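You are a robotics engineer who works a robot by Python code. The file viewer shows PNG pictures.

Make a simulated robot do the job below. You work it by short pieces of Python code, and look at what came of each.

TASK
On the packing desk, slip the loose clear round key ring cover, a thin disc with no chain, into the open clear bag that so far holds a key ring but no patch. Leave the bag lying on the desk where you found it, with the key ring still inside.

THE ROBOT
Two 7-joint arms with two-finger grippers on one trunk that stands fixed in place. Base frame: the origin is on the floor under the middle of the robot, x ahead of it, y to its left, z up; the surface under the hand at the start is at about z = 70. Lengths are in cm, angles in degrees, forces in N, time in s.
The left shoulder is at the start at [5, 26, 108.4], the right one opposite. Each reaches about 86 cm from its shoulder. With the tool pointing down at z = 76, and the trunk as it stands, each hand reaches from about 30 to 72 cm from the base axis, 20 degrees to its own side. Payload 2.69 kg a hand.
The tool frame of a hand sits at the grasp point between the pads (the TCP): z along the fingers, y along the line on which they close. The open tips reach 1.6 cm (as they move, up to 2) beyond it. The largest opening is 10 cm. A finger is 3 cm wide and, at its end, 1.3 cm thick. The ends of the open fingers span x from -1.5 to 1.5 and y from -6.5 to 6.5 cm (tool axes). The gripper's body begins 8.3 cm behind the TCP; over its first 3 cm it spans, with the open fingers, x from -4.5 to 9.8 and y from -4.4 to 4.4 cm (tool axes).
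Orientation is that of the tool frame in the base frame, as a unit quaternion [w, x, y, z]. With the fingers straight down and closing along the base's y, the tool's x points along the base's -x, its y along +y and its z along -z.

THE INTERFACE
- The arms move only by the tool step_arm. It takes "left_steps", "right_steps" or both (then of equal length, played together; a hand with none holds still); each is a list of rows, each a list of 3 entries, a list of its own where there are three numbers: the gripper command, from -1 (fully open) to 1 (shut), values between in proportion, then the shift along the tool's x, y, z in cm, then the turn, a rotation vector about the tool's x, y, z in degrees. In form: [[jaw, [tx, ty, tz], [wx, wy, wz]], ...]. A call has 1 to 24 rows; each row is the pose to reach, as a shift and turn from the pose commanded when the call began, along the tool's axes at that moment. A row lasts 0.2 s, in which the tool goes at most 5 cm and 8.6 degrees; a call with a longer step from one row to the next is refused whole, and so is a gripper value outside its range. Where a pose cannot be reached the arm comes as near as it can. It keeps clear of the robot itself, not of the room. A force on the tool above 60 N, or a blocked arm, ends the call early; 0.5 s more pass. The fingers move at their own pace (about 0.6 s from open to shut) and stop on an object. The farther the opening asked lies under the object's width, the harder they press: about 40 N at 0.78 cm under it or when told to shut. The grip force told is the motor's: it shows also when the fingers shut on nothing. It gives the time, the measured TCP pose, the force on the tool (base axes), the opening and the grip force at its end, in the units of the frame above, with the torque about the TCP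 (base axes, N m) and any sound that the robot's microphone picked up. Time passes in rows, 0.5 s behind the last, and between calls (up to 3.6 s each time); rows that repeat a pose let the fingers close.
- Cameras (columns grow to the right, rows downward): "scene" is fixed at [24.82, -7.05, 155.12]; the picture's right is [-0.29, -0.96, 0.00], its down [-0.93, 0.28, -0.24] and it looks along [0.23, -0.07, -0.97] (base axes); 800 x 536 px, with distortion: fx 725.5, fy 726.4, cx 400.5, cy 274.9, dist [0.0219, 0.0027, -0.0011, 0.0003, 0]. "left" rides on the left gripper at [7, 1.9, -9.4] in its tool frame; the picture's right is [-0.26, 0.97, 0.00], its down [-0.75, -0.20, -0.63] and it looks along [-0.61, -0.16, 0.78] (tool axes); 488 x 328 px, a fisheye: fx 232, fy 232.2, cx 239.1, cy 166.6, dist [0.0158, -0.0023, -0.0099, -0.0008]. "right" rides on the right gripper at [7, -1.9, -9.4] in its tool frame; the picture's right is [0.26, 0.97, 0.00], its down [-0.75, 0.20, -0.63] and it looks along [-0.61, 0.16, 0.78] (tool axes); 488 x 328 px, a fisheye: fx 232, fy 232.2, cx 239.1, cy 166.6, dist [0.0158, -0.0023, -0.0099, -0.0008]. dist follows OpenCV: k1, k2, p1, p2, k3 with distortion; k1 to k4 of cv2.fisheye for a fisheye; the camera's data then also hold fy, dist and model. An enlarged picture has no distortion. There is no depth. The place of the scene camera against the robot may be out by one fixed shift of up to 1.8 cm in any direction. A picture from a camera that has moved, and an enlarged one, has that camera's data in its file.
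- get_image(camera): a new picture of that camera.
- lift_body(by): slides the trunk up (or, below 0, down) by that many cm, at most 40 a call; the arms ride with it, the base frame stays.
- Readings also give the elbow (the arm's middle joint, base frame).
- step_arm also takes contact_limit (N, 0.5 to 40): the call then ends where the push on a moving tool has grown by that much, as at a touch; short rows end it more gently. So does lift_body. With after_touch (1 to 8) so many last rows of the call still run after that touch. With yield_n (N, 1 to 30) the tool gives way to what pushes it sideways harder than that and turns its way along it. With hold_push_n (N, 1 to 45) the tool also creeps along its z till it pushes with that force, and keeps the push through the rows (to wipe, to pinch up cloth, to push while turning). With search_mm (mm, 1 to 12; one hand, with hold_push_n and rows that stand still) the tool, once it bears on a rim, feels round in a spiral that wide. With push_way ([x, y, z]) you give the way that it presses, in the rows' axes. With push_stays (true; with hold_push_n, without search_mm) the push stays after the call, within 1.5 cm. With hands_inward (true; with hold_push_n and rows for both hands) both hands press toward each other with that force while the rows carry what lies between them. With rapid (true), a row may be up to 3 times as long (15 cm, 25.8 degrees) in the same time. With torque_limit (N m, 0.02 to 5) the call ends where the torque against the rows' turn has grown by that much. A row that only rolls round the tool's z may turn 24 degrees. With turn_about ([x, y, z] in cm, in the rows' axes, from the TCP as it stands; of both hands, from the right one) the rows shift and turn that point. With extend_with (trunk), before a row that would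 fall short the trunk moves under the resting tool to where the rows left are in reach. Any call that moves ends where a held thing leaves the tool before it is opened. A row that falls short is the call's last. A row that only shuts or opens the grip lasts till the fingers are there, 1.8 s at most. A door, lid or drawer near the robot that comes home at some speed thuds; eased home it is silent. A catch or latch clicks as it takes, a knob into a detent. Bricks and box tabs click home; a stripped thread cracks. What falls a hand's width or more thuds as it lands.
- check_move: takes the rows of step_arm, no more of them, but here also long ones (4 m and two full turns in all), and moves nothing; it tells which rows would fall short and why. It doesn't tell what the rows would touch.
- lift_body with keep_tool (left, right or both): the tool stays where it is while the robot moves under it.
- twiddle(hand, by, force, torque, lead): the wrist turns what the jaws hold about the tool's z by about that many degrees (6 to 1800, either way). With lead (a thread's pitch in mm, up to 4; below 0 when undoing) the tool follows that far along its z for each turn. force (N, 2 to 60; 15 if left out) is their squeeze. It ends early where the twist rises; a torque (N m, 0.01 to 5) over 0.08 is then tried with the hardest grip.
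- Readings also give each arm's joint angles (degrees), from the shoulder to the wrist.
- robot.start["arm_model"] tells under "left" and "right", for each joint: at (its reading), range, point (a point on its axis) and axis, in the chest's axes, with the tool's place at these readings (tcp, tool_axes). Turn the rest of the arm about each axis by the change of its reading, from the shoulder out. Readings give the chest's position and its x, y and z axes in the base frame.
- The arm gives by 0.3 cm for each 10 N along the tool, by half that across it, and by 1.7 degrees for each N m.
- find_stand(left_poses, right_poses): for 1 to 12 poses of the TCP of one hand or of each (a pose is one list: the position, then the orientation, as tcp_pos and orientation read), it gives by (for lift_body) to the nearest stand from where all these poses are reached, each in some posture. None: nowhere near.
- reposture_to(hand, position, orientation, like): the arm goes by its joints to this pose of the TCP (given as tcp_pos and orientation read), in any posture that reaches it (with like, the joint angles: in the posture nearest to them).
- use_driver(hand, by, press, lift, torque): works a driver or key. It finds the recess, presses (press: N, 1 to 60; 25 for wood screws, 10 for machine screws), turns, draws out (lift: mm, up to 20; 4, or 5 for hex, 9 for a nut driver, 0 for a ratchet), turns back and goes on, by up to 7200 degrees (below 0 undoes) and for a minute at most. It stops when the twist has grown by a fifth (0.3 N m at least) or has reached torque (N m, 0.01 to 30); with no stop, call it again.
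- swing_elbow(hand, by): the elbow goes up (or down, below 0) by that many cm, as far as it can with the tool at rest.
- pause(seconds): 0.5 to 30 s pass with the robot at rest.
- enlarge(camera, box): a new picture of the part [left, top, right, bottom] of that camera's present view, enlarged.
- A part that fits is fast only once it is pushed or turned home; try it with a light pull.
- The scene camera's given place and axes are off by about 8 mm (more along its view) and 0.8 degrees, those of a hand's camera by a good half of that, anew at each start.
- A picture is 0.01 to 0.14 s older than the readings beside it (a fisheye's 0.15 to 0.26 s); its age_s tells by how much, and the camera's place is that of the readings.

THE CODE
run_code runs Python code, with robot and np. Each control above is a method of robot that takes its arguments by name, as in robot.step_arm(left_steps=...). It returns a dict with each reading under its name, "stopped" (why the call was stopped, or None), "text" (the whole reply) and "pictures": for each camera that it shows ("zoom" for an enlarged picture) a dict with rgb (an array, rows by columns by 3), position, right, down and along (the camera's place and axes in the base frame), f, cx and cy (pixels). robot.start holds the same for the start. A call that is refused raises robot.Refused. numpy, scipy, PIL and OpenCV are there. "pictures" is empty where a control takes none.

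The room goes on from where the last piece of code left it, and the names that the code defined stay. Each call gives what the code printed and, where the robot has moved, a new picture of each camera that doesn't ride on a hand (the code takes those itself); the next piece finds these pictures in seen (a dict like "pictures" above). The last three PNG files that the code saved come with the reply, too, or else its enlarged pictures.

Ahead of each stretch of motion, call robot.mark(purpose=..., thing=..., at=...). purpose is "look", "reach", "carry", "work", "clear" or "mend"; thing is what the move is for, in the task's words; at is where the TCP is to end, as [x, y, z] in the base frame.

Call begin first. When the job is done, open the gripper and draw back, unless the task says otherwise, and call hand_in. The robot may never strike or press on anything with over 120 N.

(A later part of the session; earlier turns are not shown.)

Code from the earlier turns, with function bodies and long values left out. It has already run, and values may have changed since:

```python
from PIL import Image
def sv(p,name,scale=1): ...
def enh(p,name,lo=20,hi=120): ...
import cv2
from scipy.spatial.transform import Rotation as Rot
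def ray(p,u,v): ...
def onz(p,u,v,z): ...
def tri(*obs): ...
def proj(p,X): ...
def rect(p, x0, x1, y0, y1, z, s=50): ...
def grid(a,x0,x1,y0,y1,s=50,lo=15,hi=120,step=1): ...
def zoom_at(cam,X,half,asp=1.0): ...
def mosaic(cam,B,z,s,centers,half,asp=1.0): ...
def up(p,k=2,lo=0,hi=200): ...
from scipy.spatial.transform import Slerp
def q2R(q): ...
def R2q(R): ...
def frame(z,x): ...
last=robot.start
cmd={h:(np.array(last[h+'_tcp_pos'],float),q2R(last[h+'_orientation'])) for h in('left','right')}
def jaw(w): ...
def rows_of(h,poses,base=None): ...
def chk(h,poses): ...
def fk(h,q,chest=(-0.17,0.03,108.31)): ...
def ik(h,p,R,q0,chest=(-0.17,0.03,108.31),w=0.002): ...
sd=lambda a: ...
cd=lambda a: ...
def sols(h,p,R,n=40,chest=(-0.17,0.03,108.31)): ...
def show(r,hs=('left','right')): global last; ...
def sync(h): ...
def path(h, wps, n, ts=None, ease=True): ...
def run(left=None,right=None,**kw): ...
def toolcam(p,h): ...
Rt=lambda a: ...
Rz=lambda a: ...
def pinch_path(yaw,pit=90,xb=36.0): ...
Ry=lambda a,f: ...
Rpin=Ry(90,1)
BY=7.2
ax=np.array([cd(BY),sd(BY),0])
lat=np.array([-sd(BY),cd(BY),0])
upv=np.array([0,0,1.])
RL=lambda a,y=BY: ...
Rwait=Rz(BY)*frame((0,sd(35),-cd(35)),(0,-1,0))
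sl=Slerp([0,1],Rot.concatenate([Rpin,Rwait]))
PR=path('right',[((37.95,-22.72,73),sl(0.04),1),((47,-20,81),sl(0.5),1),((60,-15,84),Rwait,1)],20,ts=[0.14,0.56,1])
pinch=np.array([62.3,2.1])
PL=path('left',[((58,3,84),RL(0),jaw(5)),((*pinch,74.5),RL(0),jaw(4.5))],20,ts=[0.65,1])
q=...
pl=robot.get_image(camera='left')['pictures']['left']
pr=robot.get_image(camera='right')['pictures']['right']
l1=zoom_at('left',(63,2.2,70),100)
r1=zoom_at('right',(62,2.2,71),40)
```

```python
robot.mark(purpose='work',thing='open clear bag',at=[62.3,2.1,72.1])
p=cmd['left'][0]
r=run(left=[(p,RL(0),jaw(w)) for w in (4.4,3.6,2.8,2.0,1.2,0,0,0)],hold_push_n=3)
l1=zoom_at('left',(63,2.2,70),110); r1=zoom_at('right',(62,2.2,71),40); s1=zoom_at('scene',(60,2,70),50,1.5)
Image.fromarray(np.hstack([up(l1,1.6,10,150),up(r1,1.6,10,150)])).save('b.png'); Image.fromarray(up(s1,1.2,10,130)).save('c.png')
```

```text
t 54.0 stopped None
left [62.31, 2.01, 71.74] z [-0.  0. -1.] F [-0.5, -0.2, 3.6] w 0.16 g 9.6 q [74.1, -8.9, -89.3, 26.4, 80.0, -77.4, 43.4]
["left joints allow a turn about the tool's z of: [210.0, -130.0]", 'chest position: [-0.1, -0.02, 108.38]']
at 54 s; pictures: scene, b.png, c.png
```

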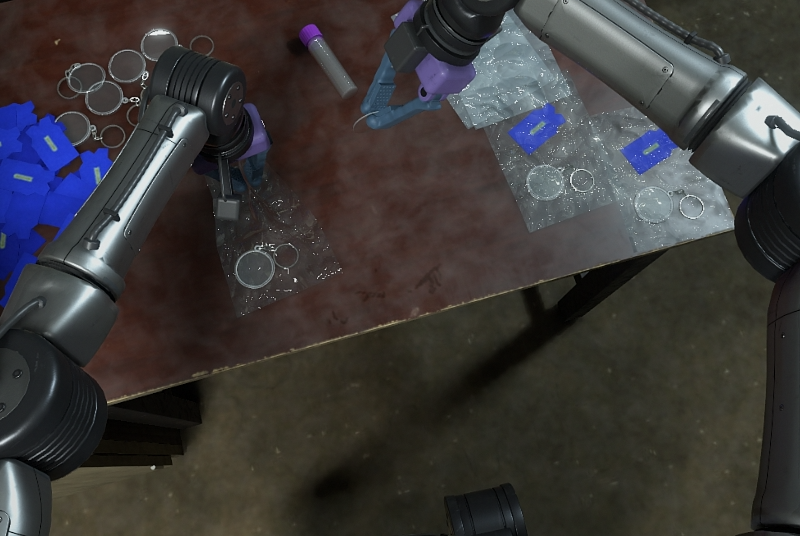

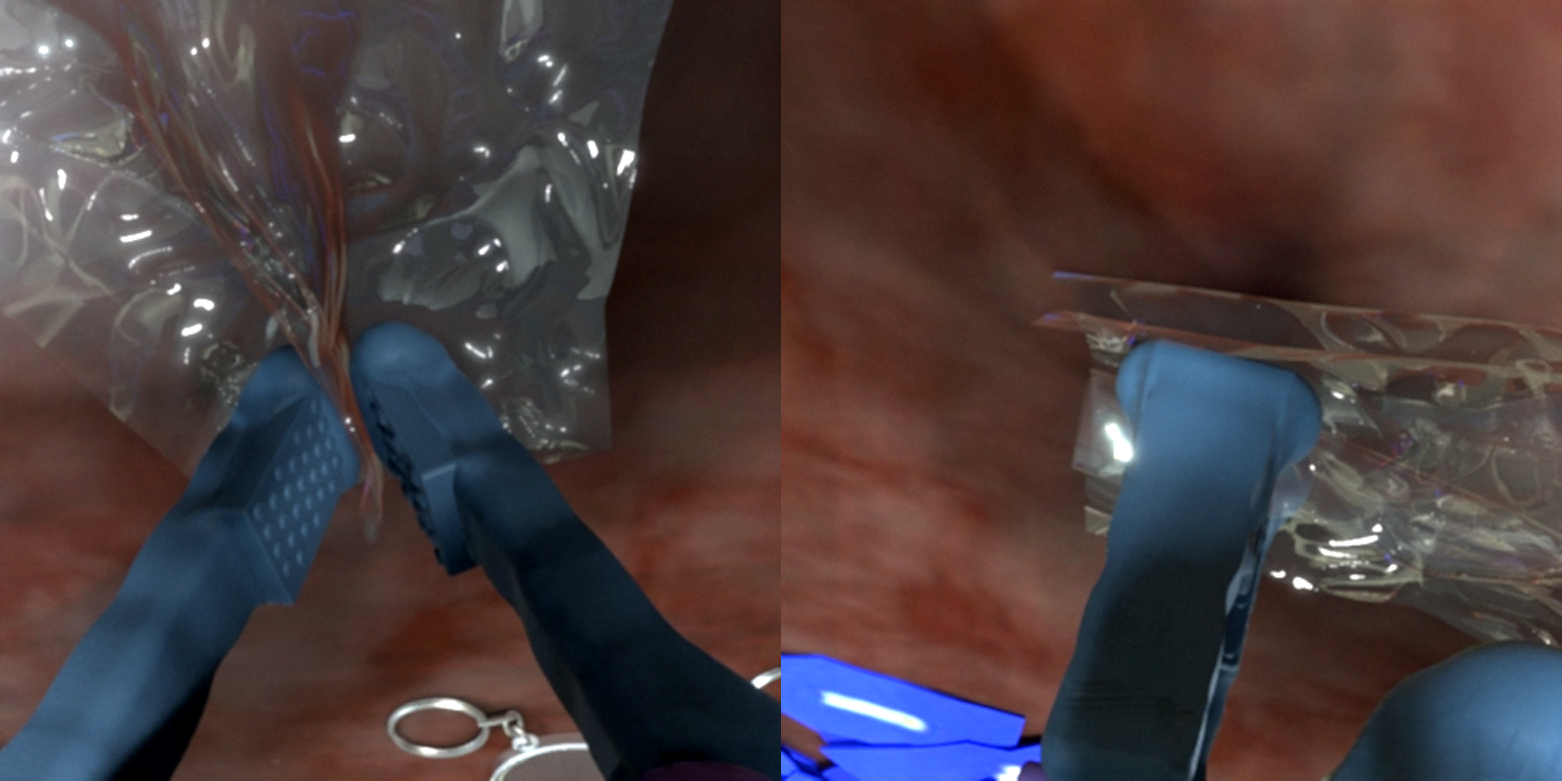

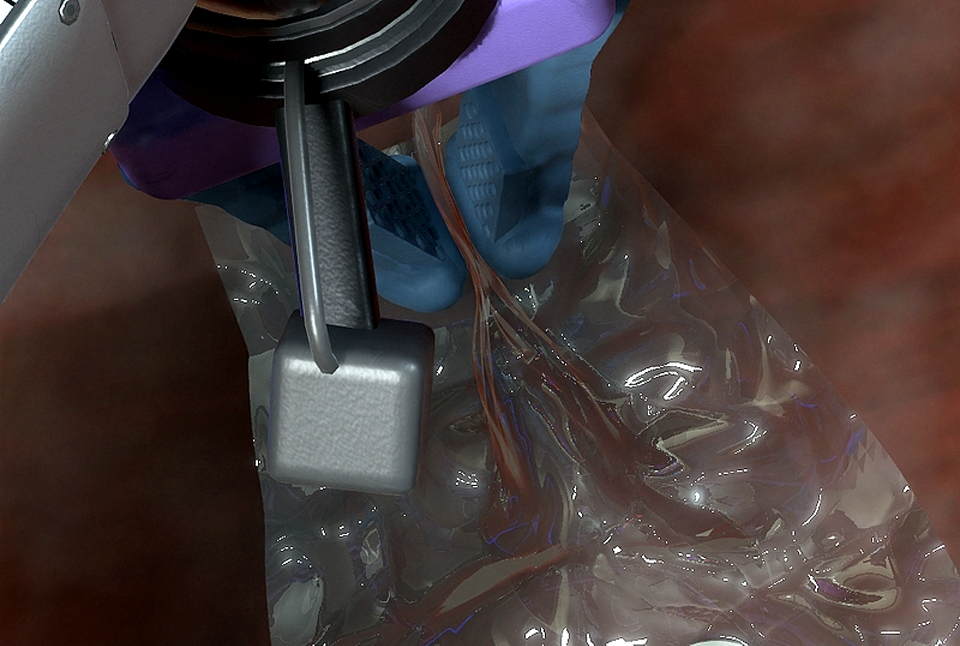

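```python
tip0=np.array([62.3,2.1,70.5])
def Lpose(back,h,tilt,j=1,y=BY,side=0):
    R=RL(tilt,y); return (tip0-ax*back+lat*side+upv*h-1.25*R.as_matrix()[:,2],R,j)
w=Lpose(2,6,22)
robot.mark(purpose='work',thing='open clear bag',at=[float(a) for a in w[0]])
r=run(left=path('left',[Lpose(0.3,2,4),w],10))
def looks(X,hl=130,hr=70,hs=60,XL=None):
    global l1,r1,s1
    l1=zoom_at('left',X if XL is None else XL,hl); r1=zoom_at('right',X,hr); s1=zoom_at('scene',X,hs,1.5)
    Image.fromarray(np.hstack([up(l1,1.6,10,170),up(r1,1.6,10,170)])).save('b.png'); Image.fromarray(up(s1,1.3,10,130)).save('c.png')
looks((59,2,74))
```

```text
t 56.2 stopped None
left [59.76, 1.89, 77.5] z [ 0.37  0.04 -0.93] F [-0.4, -0.5, -0.3] w 0.16 g 9.5 q [80.3, 8.1, -96.9, 72.5, 61.6, -73.7, 77.8]
["left joints allow a turn about the tool's z of: [250.0, -130.0]", 'chest position: [-0.04, 0.01, 108.43]']
at 56 s; pictures: scene, b.png, c.png
```

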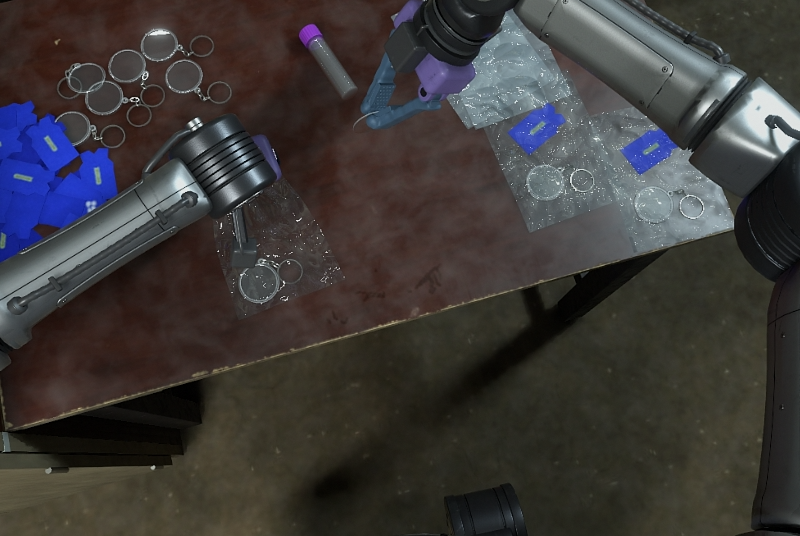

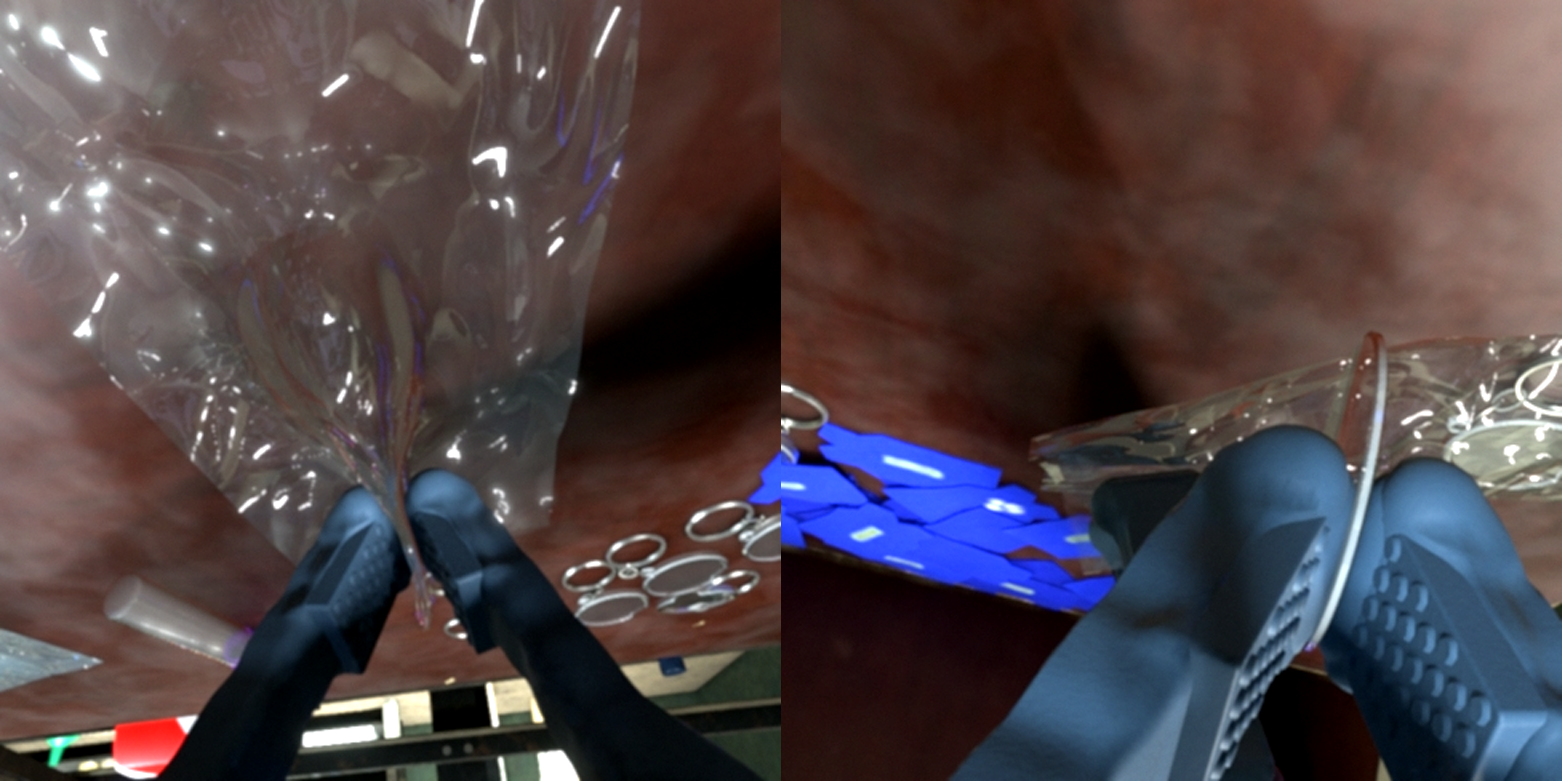

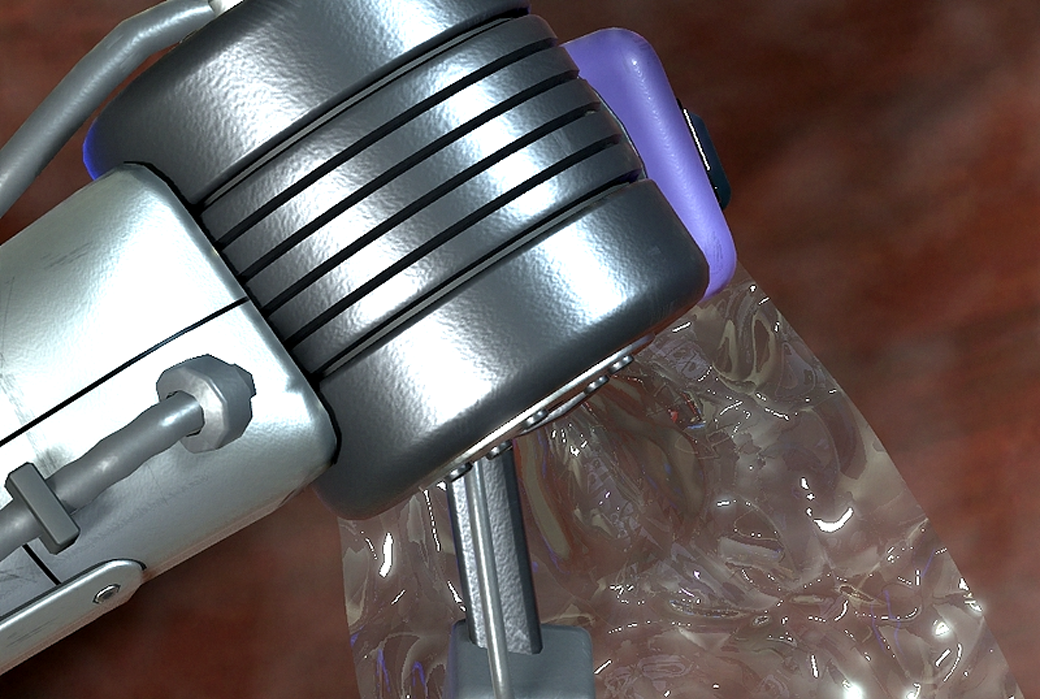

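```python
r2=zoom_at('right',(62.5,1,76),22); l2=zoom_at('left',(61,2,76.5),60)
Image.fromarray(up(r2,2,10,150)).save('a.png');Image.fromarray(up(l2,2,10,130)).save('b.png')
pl=robot.get_image(camera='left')['pictures']['left']; pr=robot.get_image(camera='right')['pictures']['right']
Image.fromarray(np.vstack([up(pl,2),up(pr,2)])).save('c.png')
def ony(p,u,v,y):
    o,d=ray(p,u,v); return o+d*(y-o[1])/d[1]
print(ony(r1,(1030-781)/1.6,438/1.6,-2),ony(r1,(1030-781)/1.6,438/1.6,0))
```

```text
[63.11 -2.   77.32] [63.1   0.   76.43]
at 56 s; pictures: a.png, b.png, c.png
```

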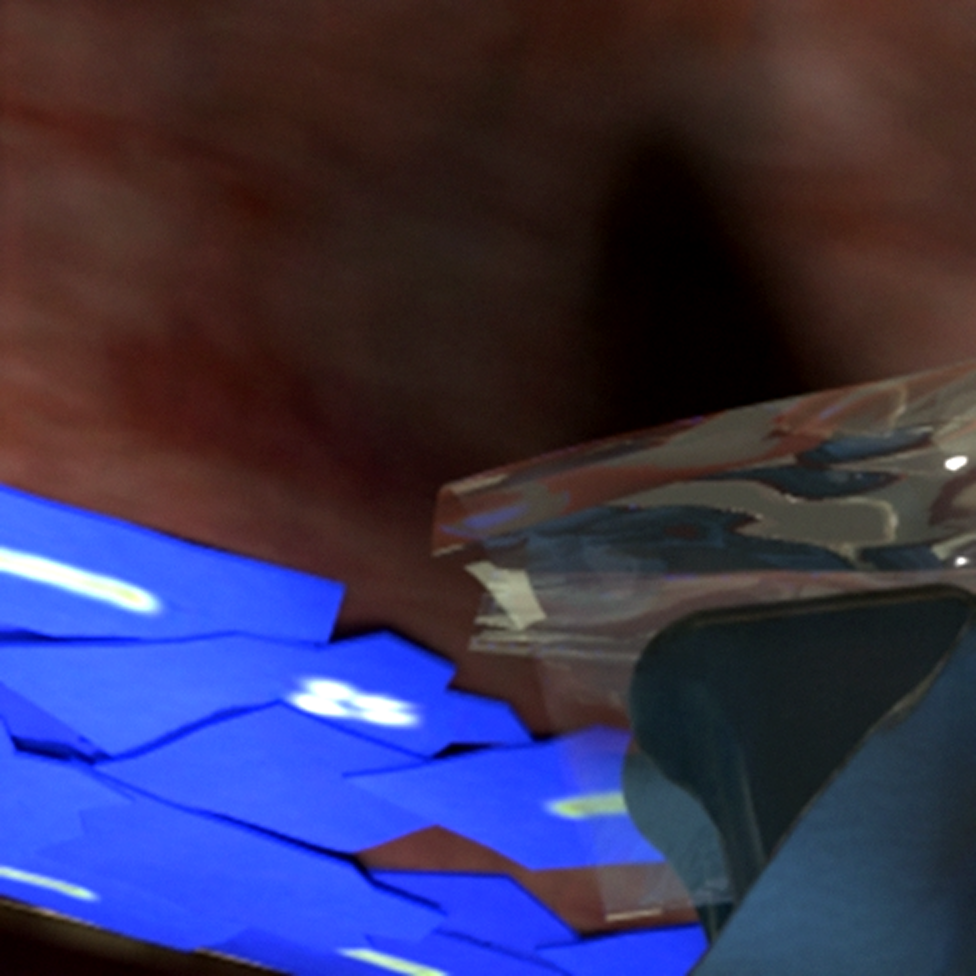

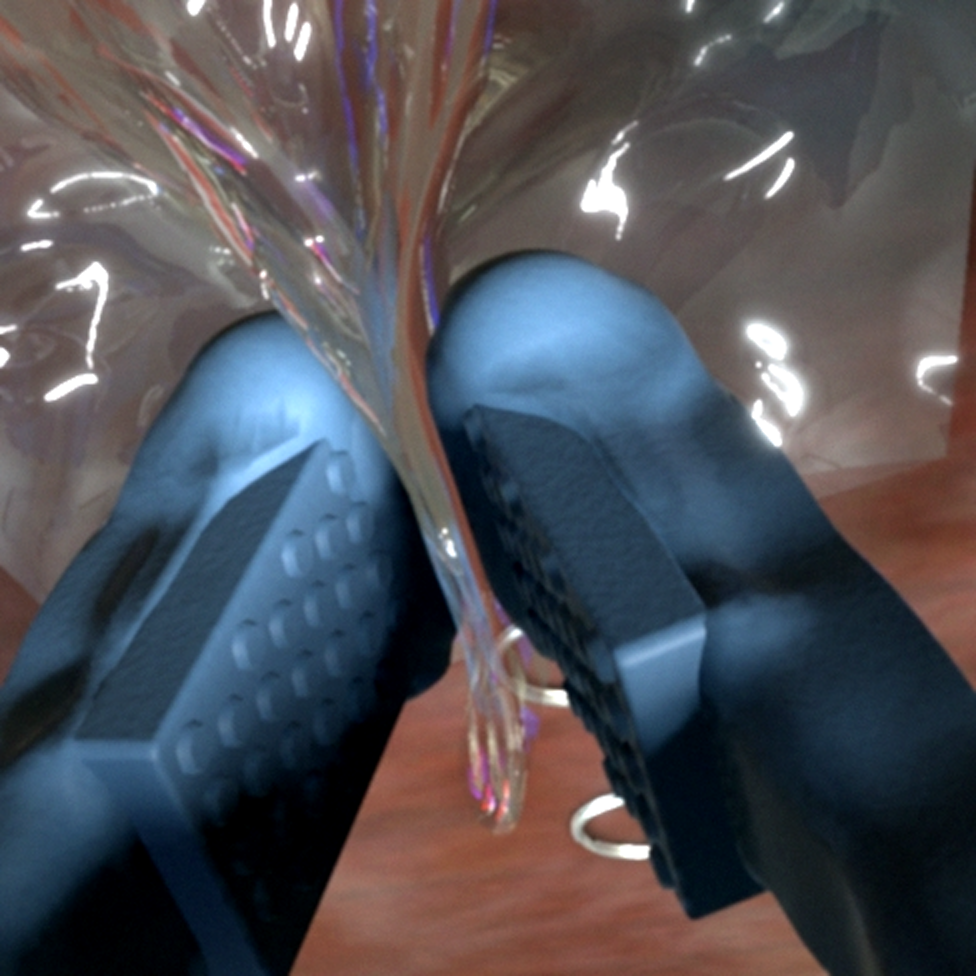

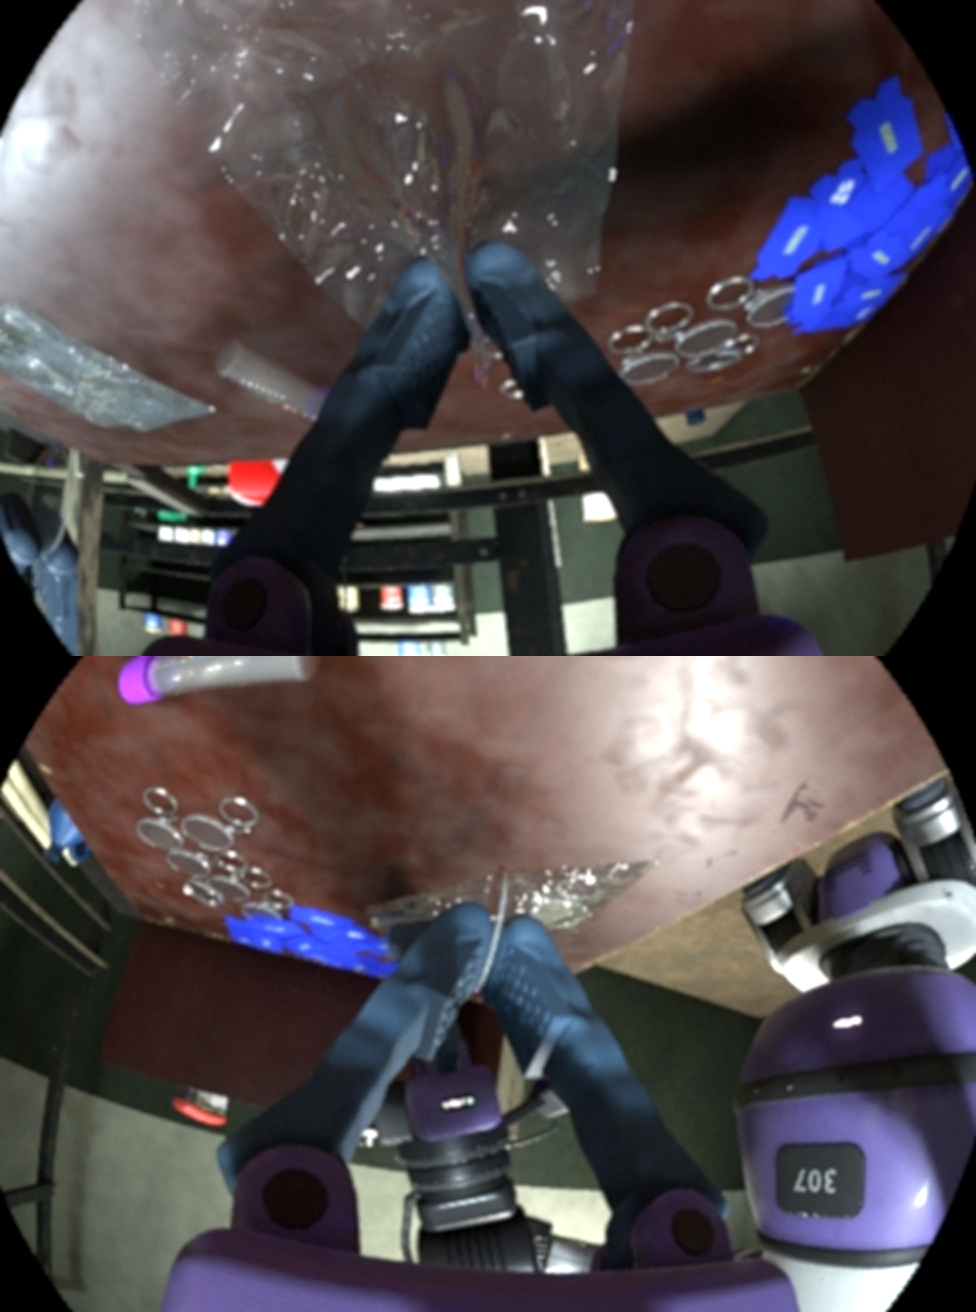

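```python
l3=robot.enlarge(camera='left',box=[222,162,258,198])['pictures']['zoom']; Image.fromarray(up(l3,2,20,150)).save('a.png')
l4=robot.enlarge(camera='left',box=[265,115,315,165])['pictures']['zoom']; Image.fromarray(up(l4,2,20,110)).save('b.png')
r3=robot.enlarge(camera='right',box=[178,118,208,148])['pictures']['zoom']; Image.fromarray(up(r3,2,10,120)).save('c.png')
```

```text
at 56 s; pictures: a.png, b.png, c.png
```

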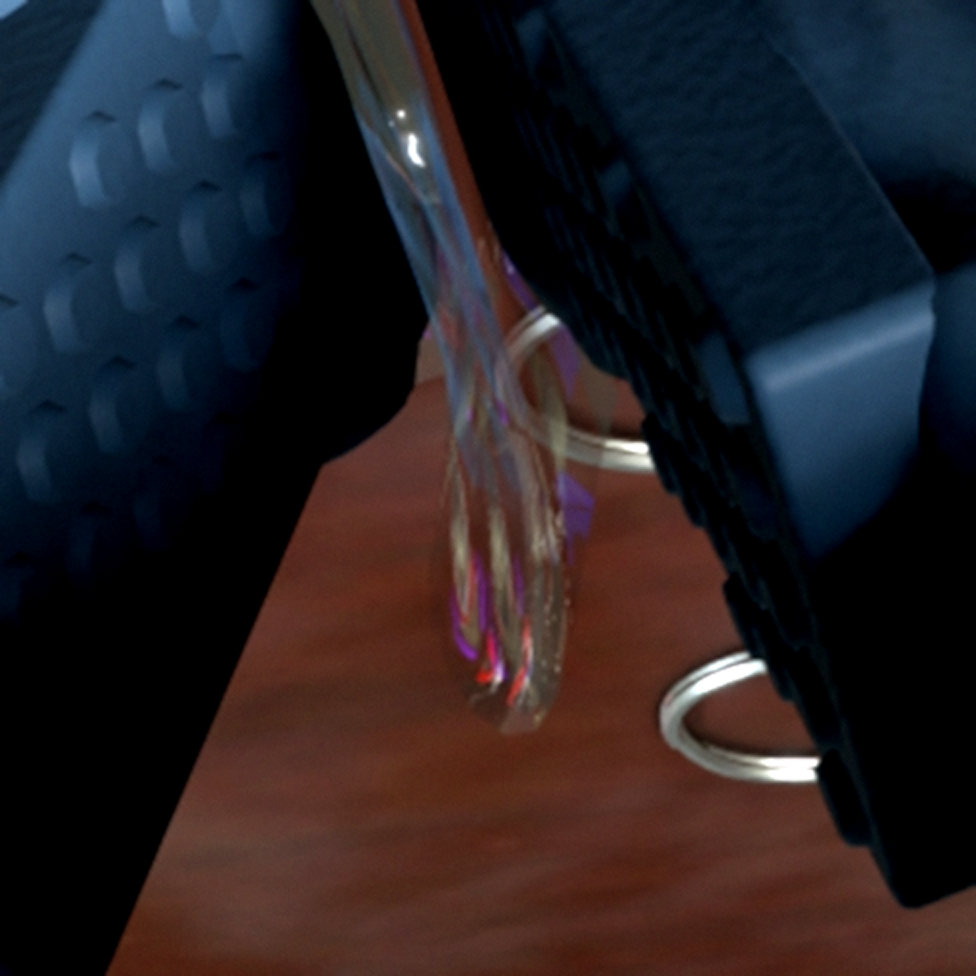

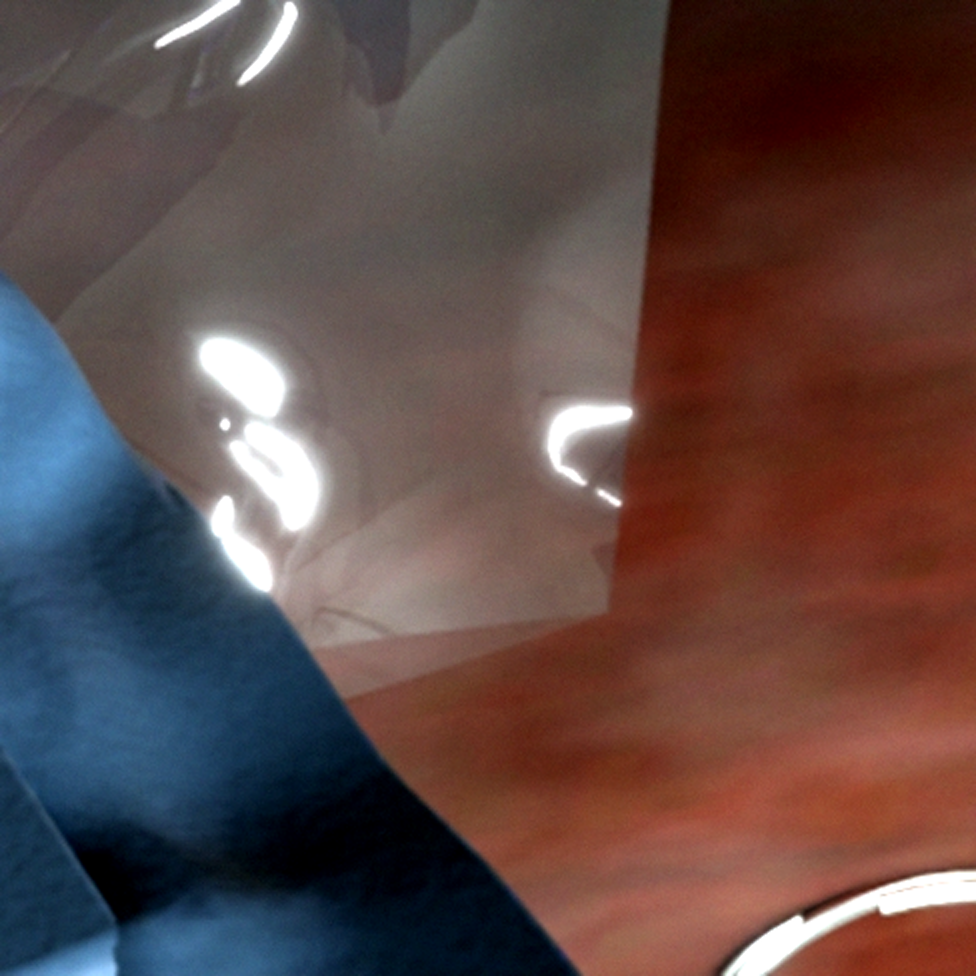

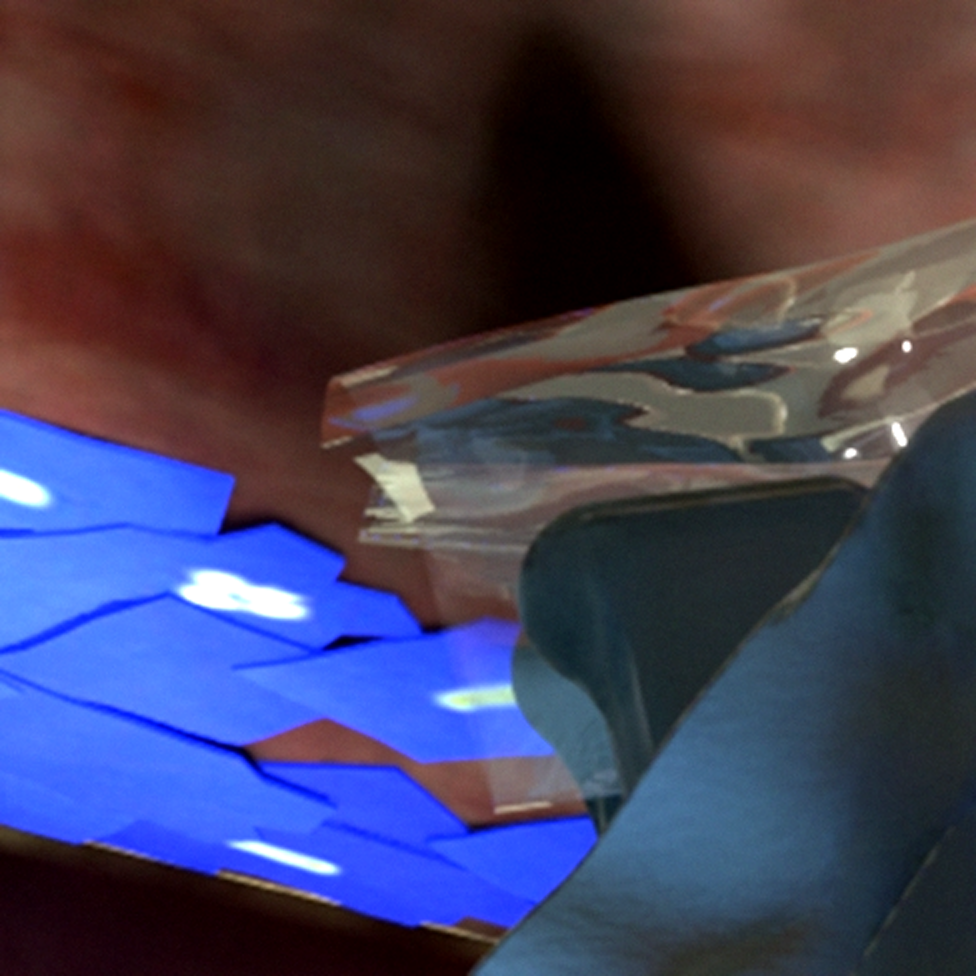

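```python
w=Lpose(0.3,0.55,0)
robot.mark(purpose='mend',thing='open clear bag',at=[float(a) for a in w[0]])
r=run(left=path('left',[Lpose(0.6,2.2,4),w],9)+[(w[0],w[1],jaw(1.4)),(w[0],w[1],jaw(2.3))])
looks((61.5,2,71),110,40,55)
l2=robot.enlarge(camera='left',box=[185,115,295,215])['pictures']['zoom']; Image.fromarray(up(l2,2,15,130)).save('a.png')
```

```text
t 58.7 stopped None
left [62.15, 2.1, 72.24] z [-0.  0. -1.] F [-0.1, 0.1, 0.1] w 2.29 g 0.0 q [74.2, -7.7, -88.9, 29.1, 79.2, -78.0, 45.0]
["left joints allow a turn about the tool's z of: [210.0, -120.0]", 'chest position: [-0.04, -0.0, 108.43]']
at 59 s; pictures: scene, b.png, c.png, a.png
```

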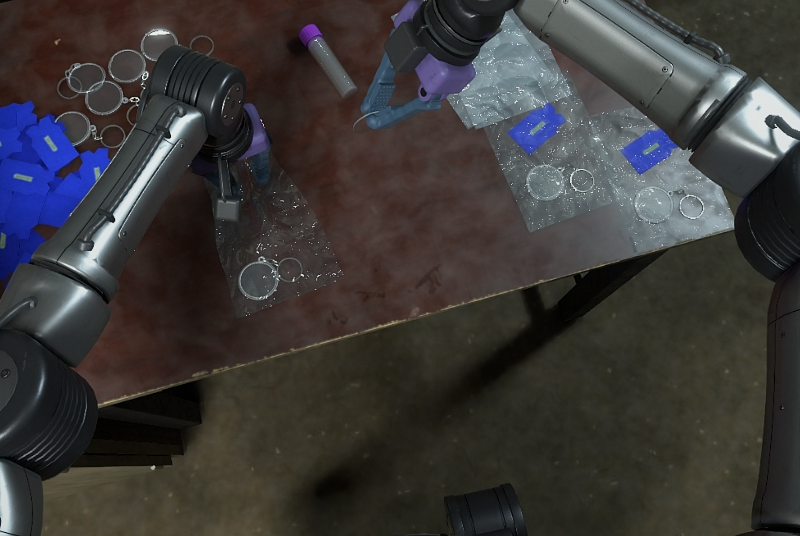

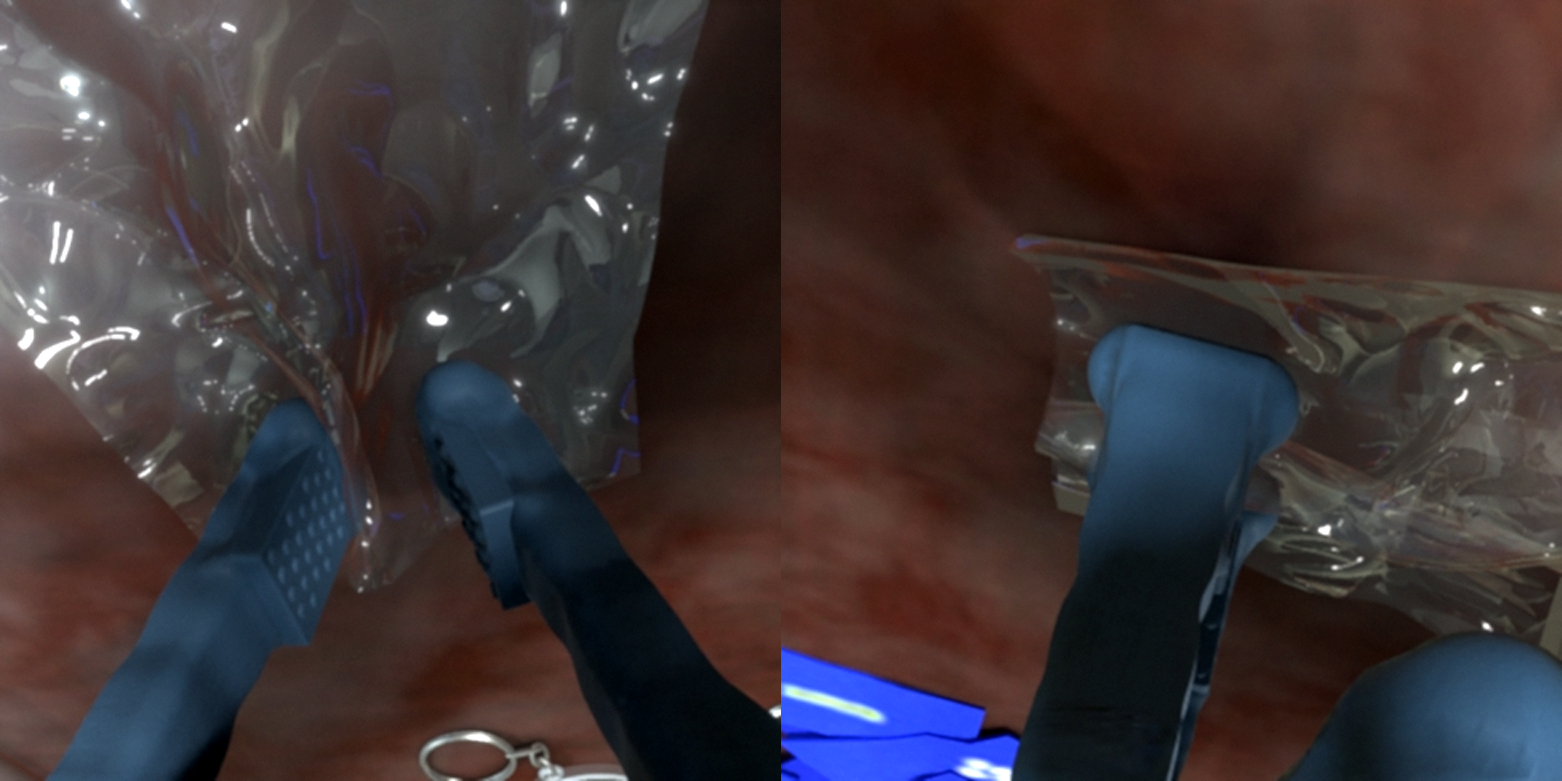

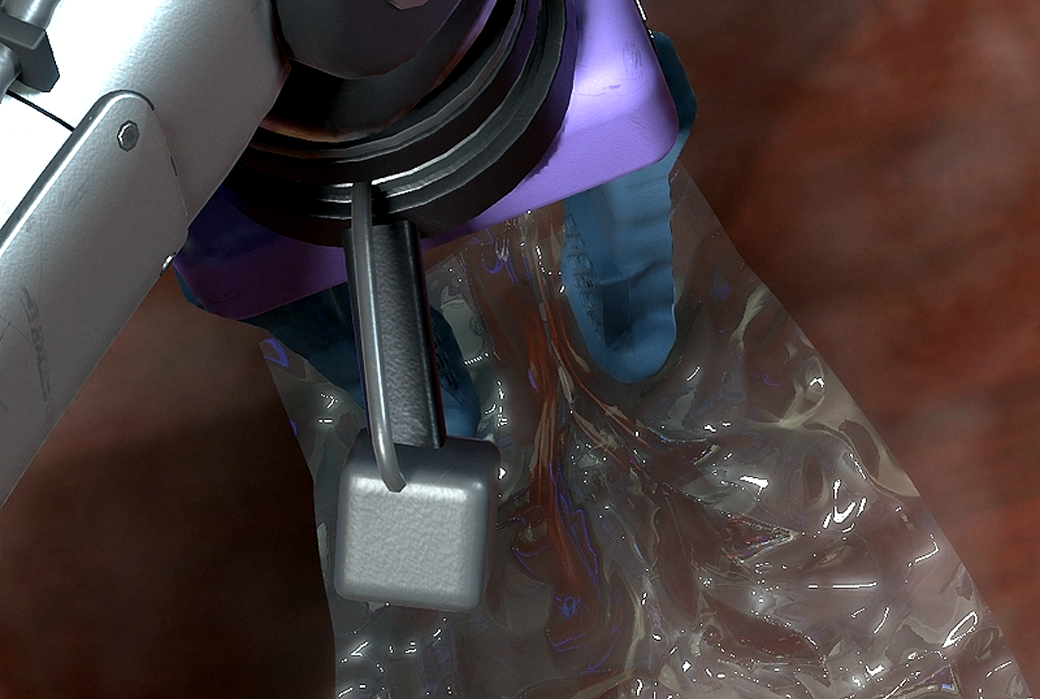

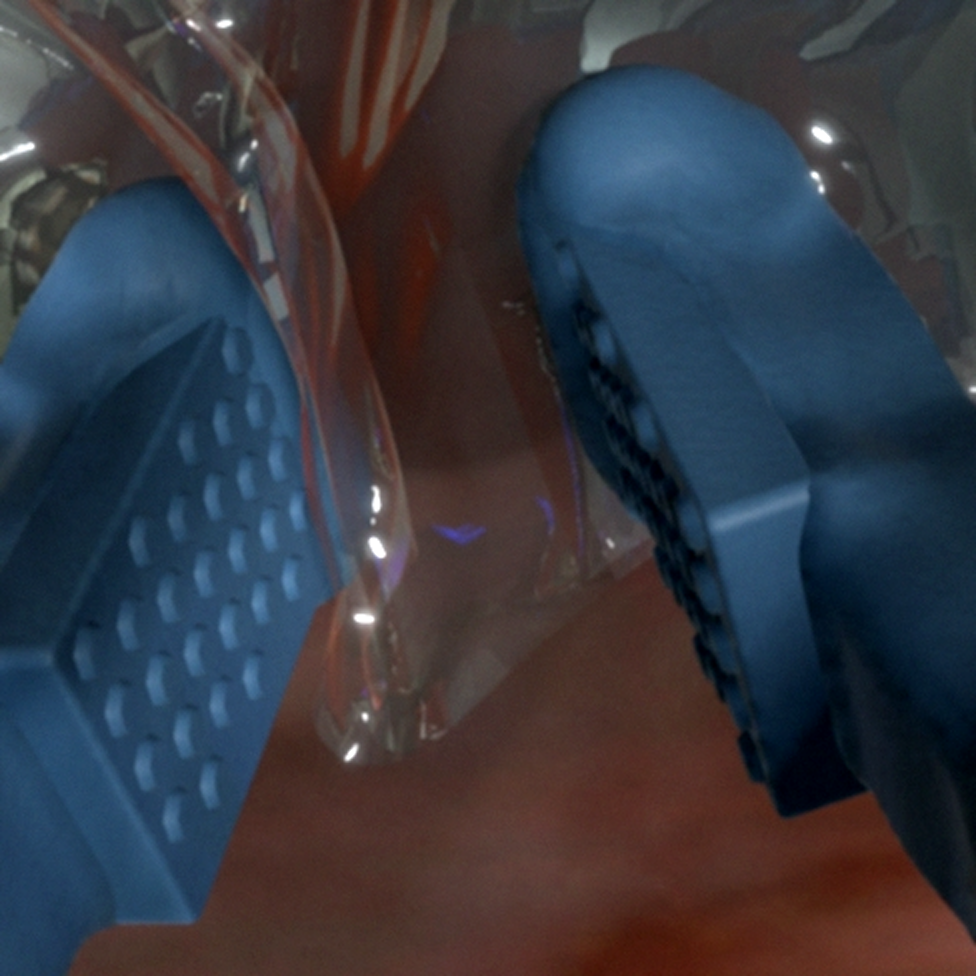

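```python
r=run(left=path('left',[Lpose(0.3,1.6,0,jaw(3.2),side=0.2),Lpose(0.3,2.8,0,jaw(3.2),side=1.5)],5))
looks((61.5,2,71),110,40,55)
l2=zoom_at('left',(64.5,3,70.5),60); Image.fromarray(up(l2,2,15,130)).save('a.png')
```

```text
t 60.2 stopped None
left [61.81, 3.55, 74.43] z [ 0.  0. -1.] F [-0.1, -0.1, 0.5] w 3.07 g 0.1 q [75.9, -1.7, -88.1, 39.4, 78.9, -80.7, 49.0]
["left joints allow a turn about the tool's z of: [220.0, -120.0]", 'chest position: [-0.04, -0.0, 108.43]']
at 60 s; pictures: scene, b.png, c.png, a.png
```

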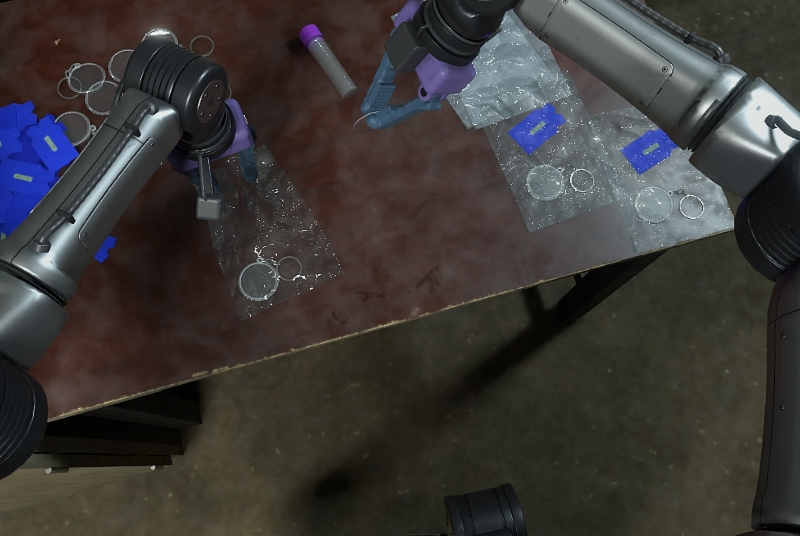

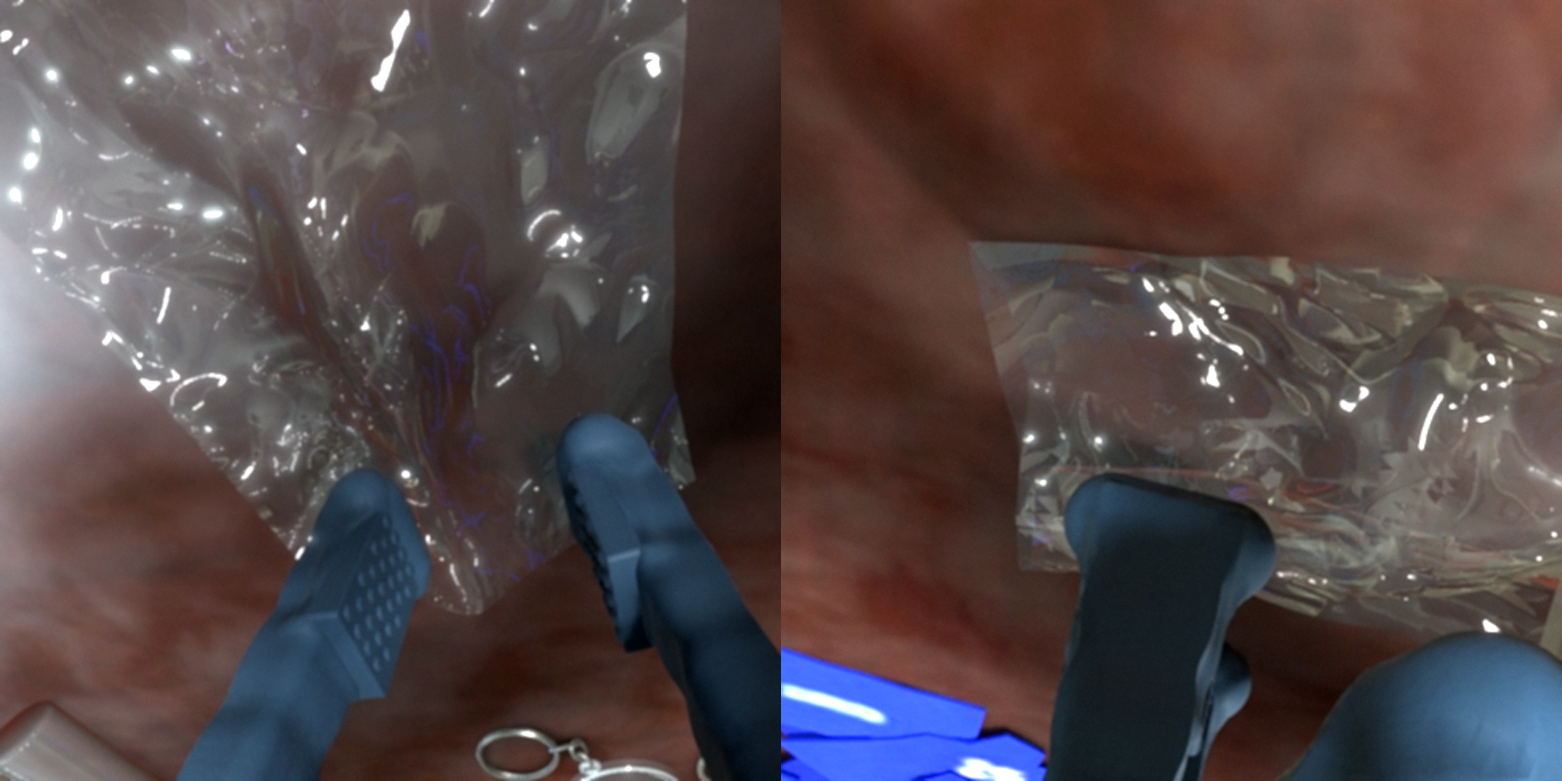

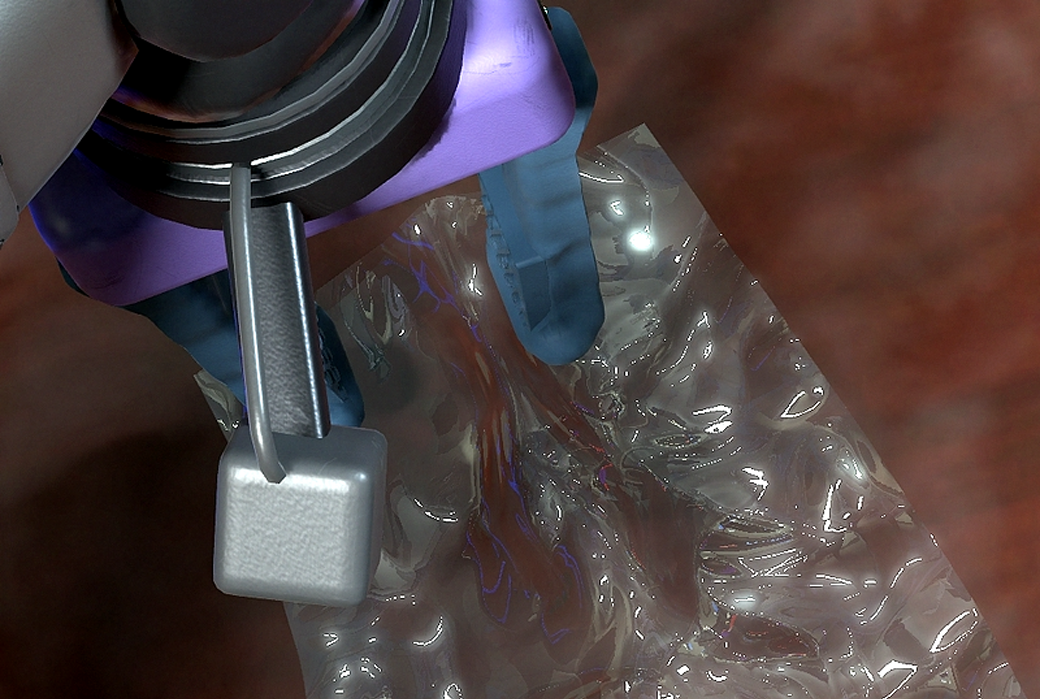

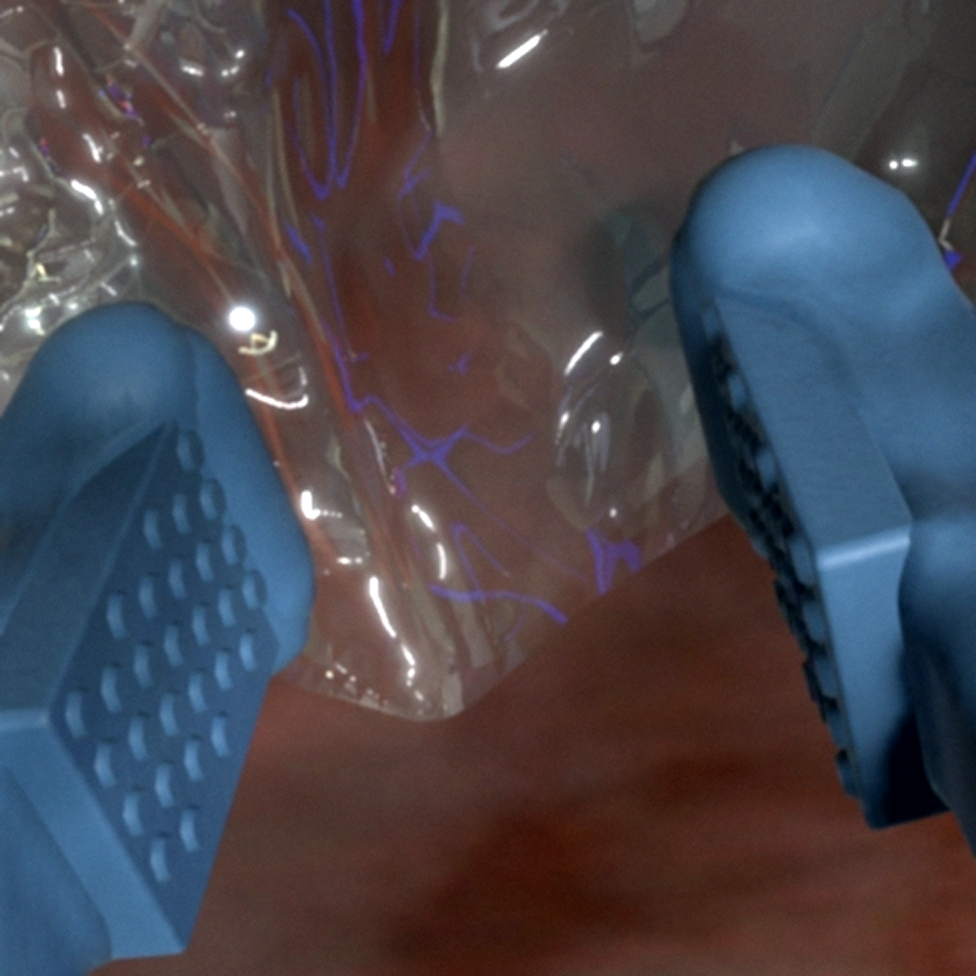

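```python
print('right corner',tri((s1,643/1.3,124/1.3),(r1,(970-781)/1.6,241/1.6)))
print('left corner',tri((s1,193/1.3,375/1.3),(l1,695/1.6,481/1.6)), tri((r1,(1018-781)/1.6,569/1.6),(l1,695/1.6,481/1.6)))
print('crown',tri((l2,440/2,720/2),(r1,(1015-781)/1.6,520/1.6)),tri((l2,440/2,720/2),(s1,436/1.3,197/1.3)))
def gray(p,lo,hi,k=2):
    a=p['rgb'][...,1:].astype(float).mean(2); a=np.clip((a-lo)/(hi-lo),0,1)*255
    return cv2.resize(a.astype(np.uint8),None,fx=k,fy=k,interpolation=cv2.INTER_CUBIC)
r2=zoom_at('right',(64.5,1,71),22); Image.fromarray(gray(r2,25,100)).save('a.png')
s2=zoom_at('scene',(64.2,0.5,70.5),22,1.5); Image.fromarray(gray(s2,20,80,1.5)).save('b.png')
l3=zoom_at('left',(64.7,4,71.3),30); Image.fromarray(gray(l3,25,80)).save('c.png')
```

```text
right corner (array([65.23, -1.45, 71.5 ]), [0.02, 0.02])
left corner (array([62.62,  8.01, 71.72]), [0.14, 0.14]) (array([63.48,  8.21, 71.03]), [0.3, 0.3])
crown (array([64.07,  2.55, 73.48]), [0.31, 0.31]) (array([63.76,  2.62, 74.1 ]), [0.14, 0.14])
at 60 s; pictures: a.png, b.png, c.png
```

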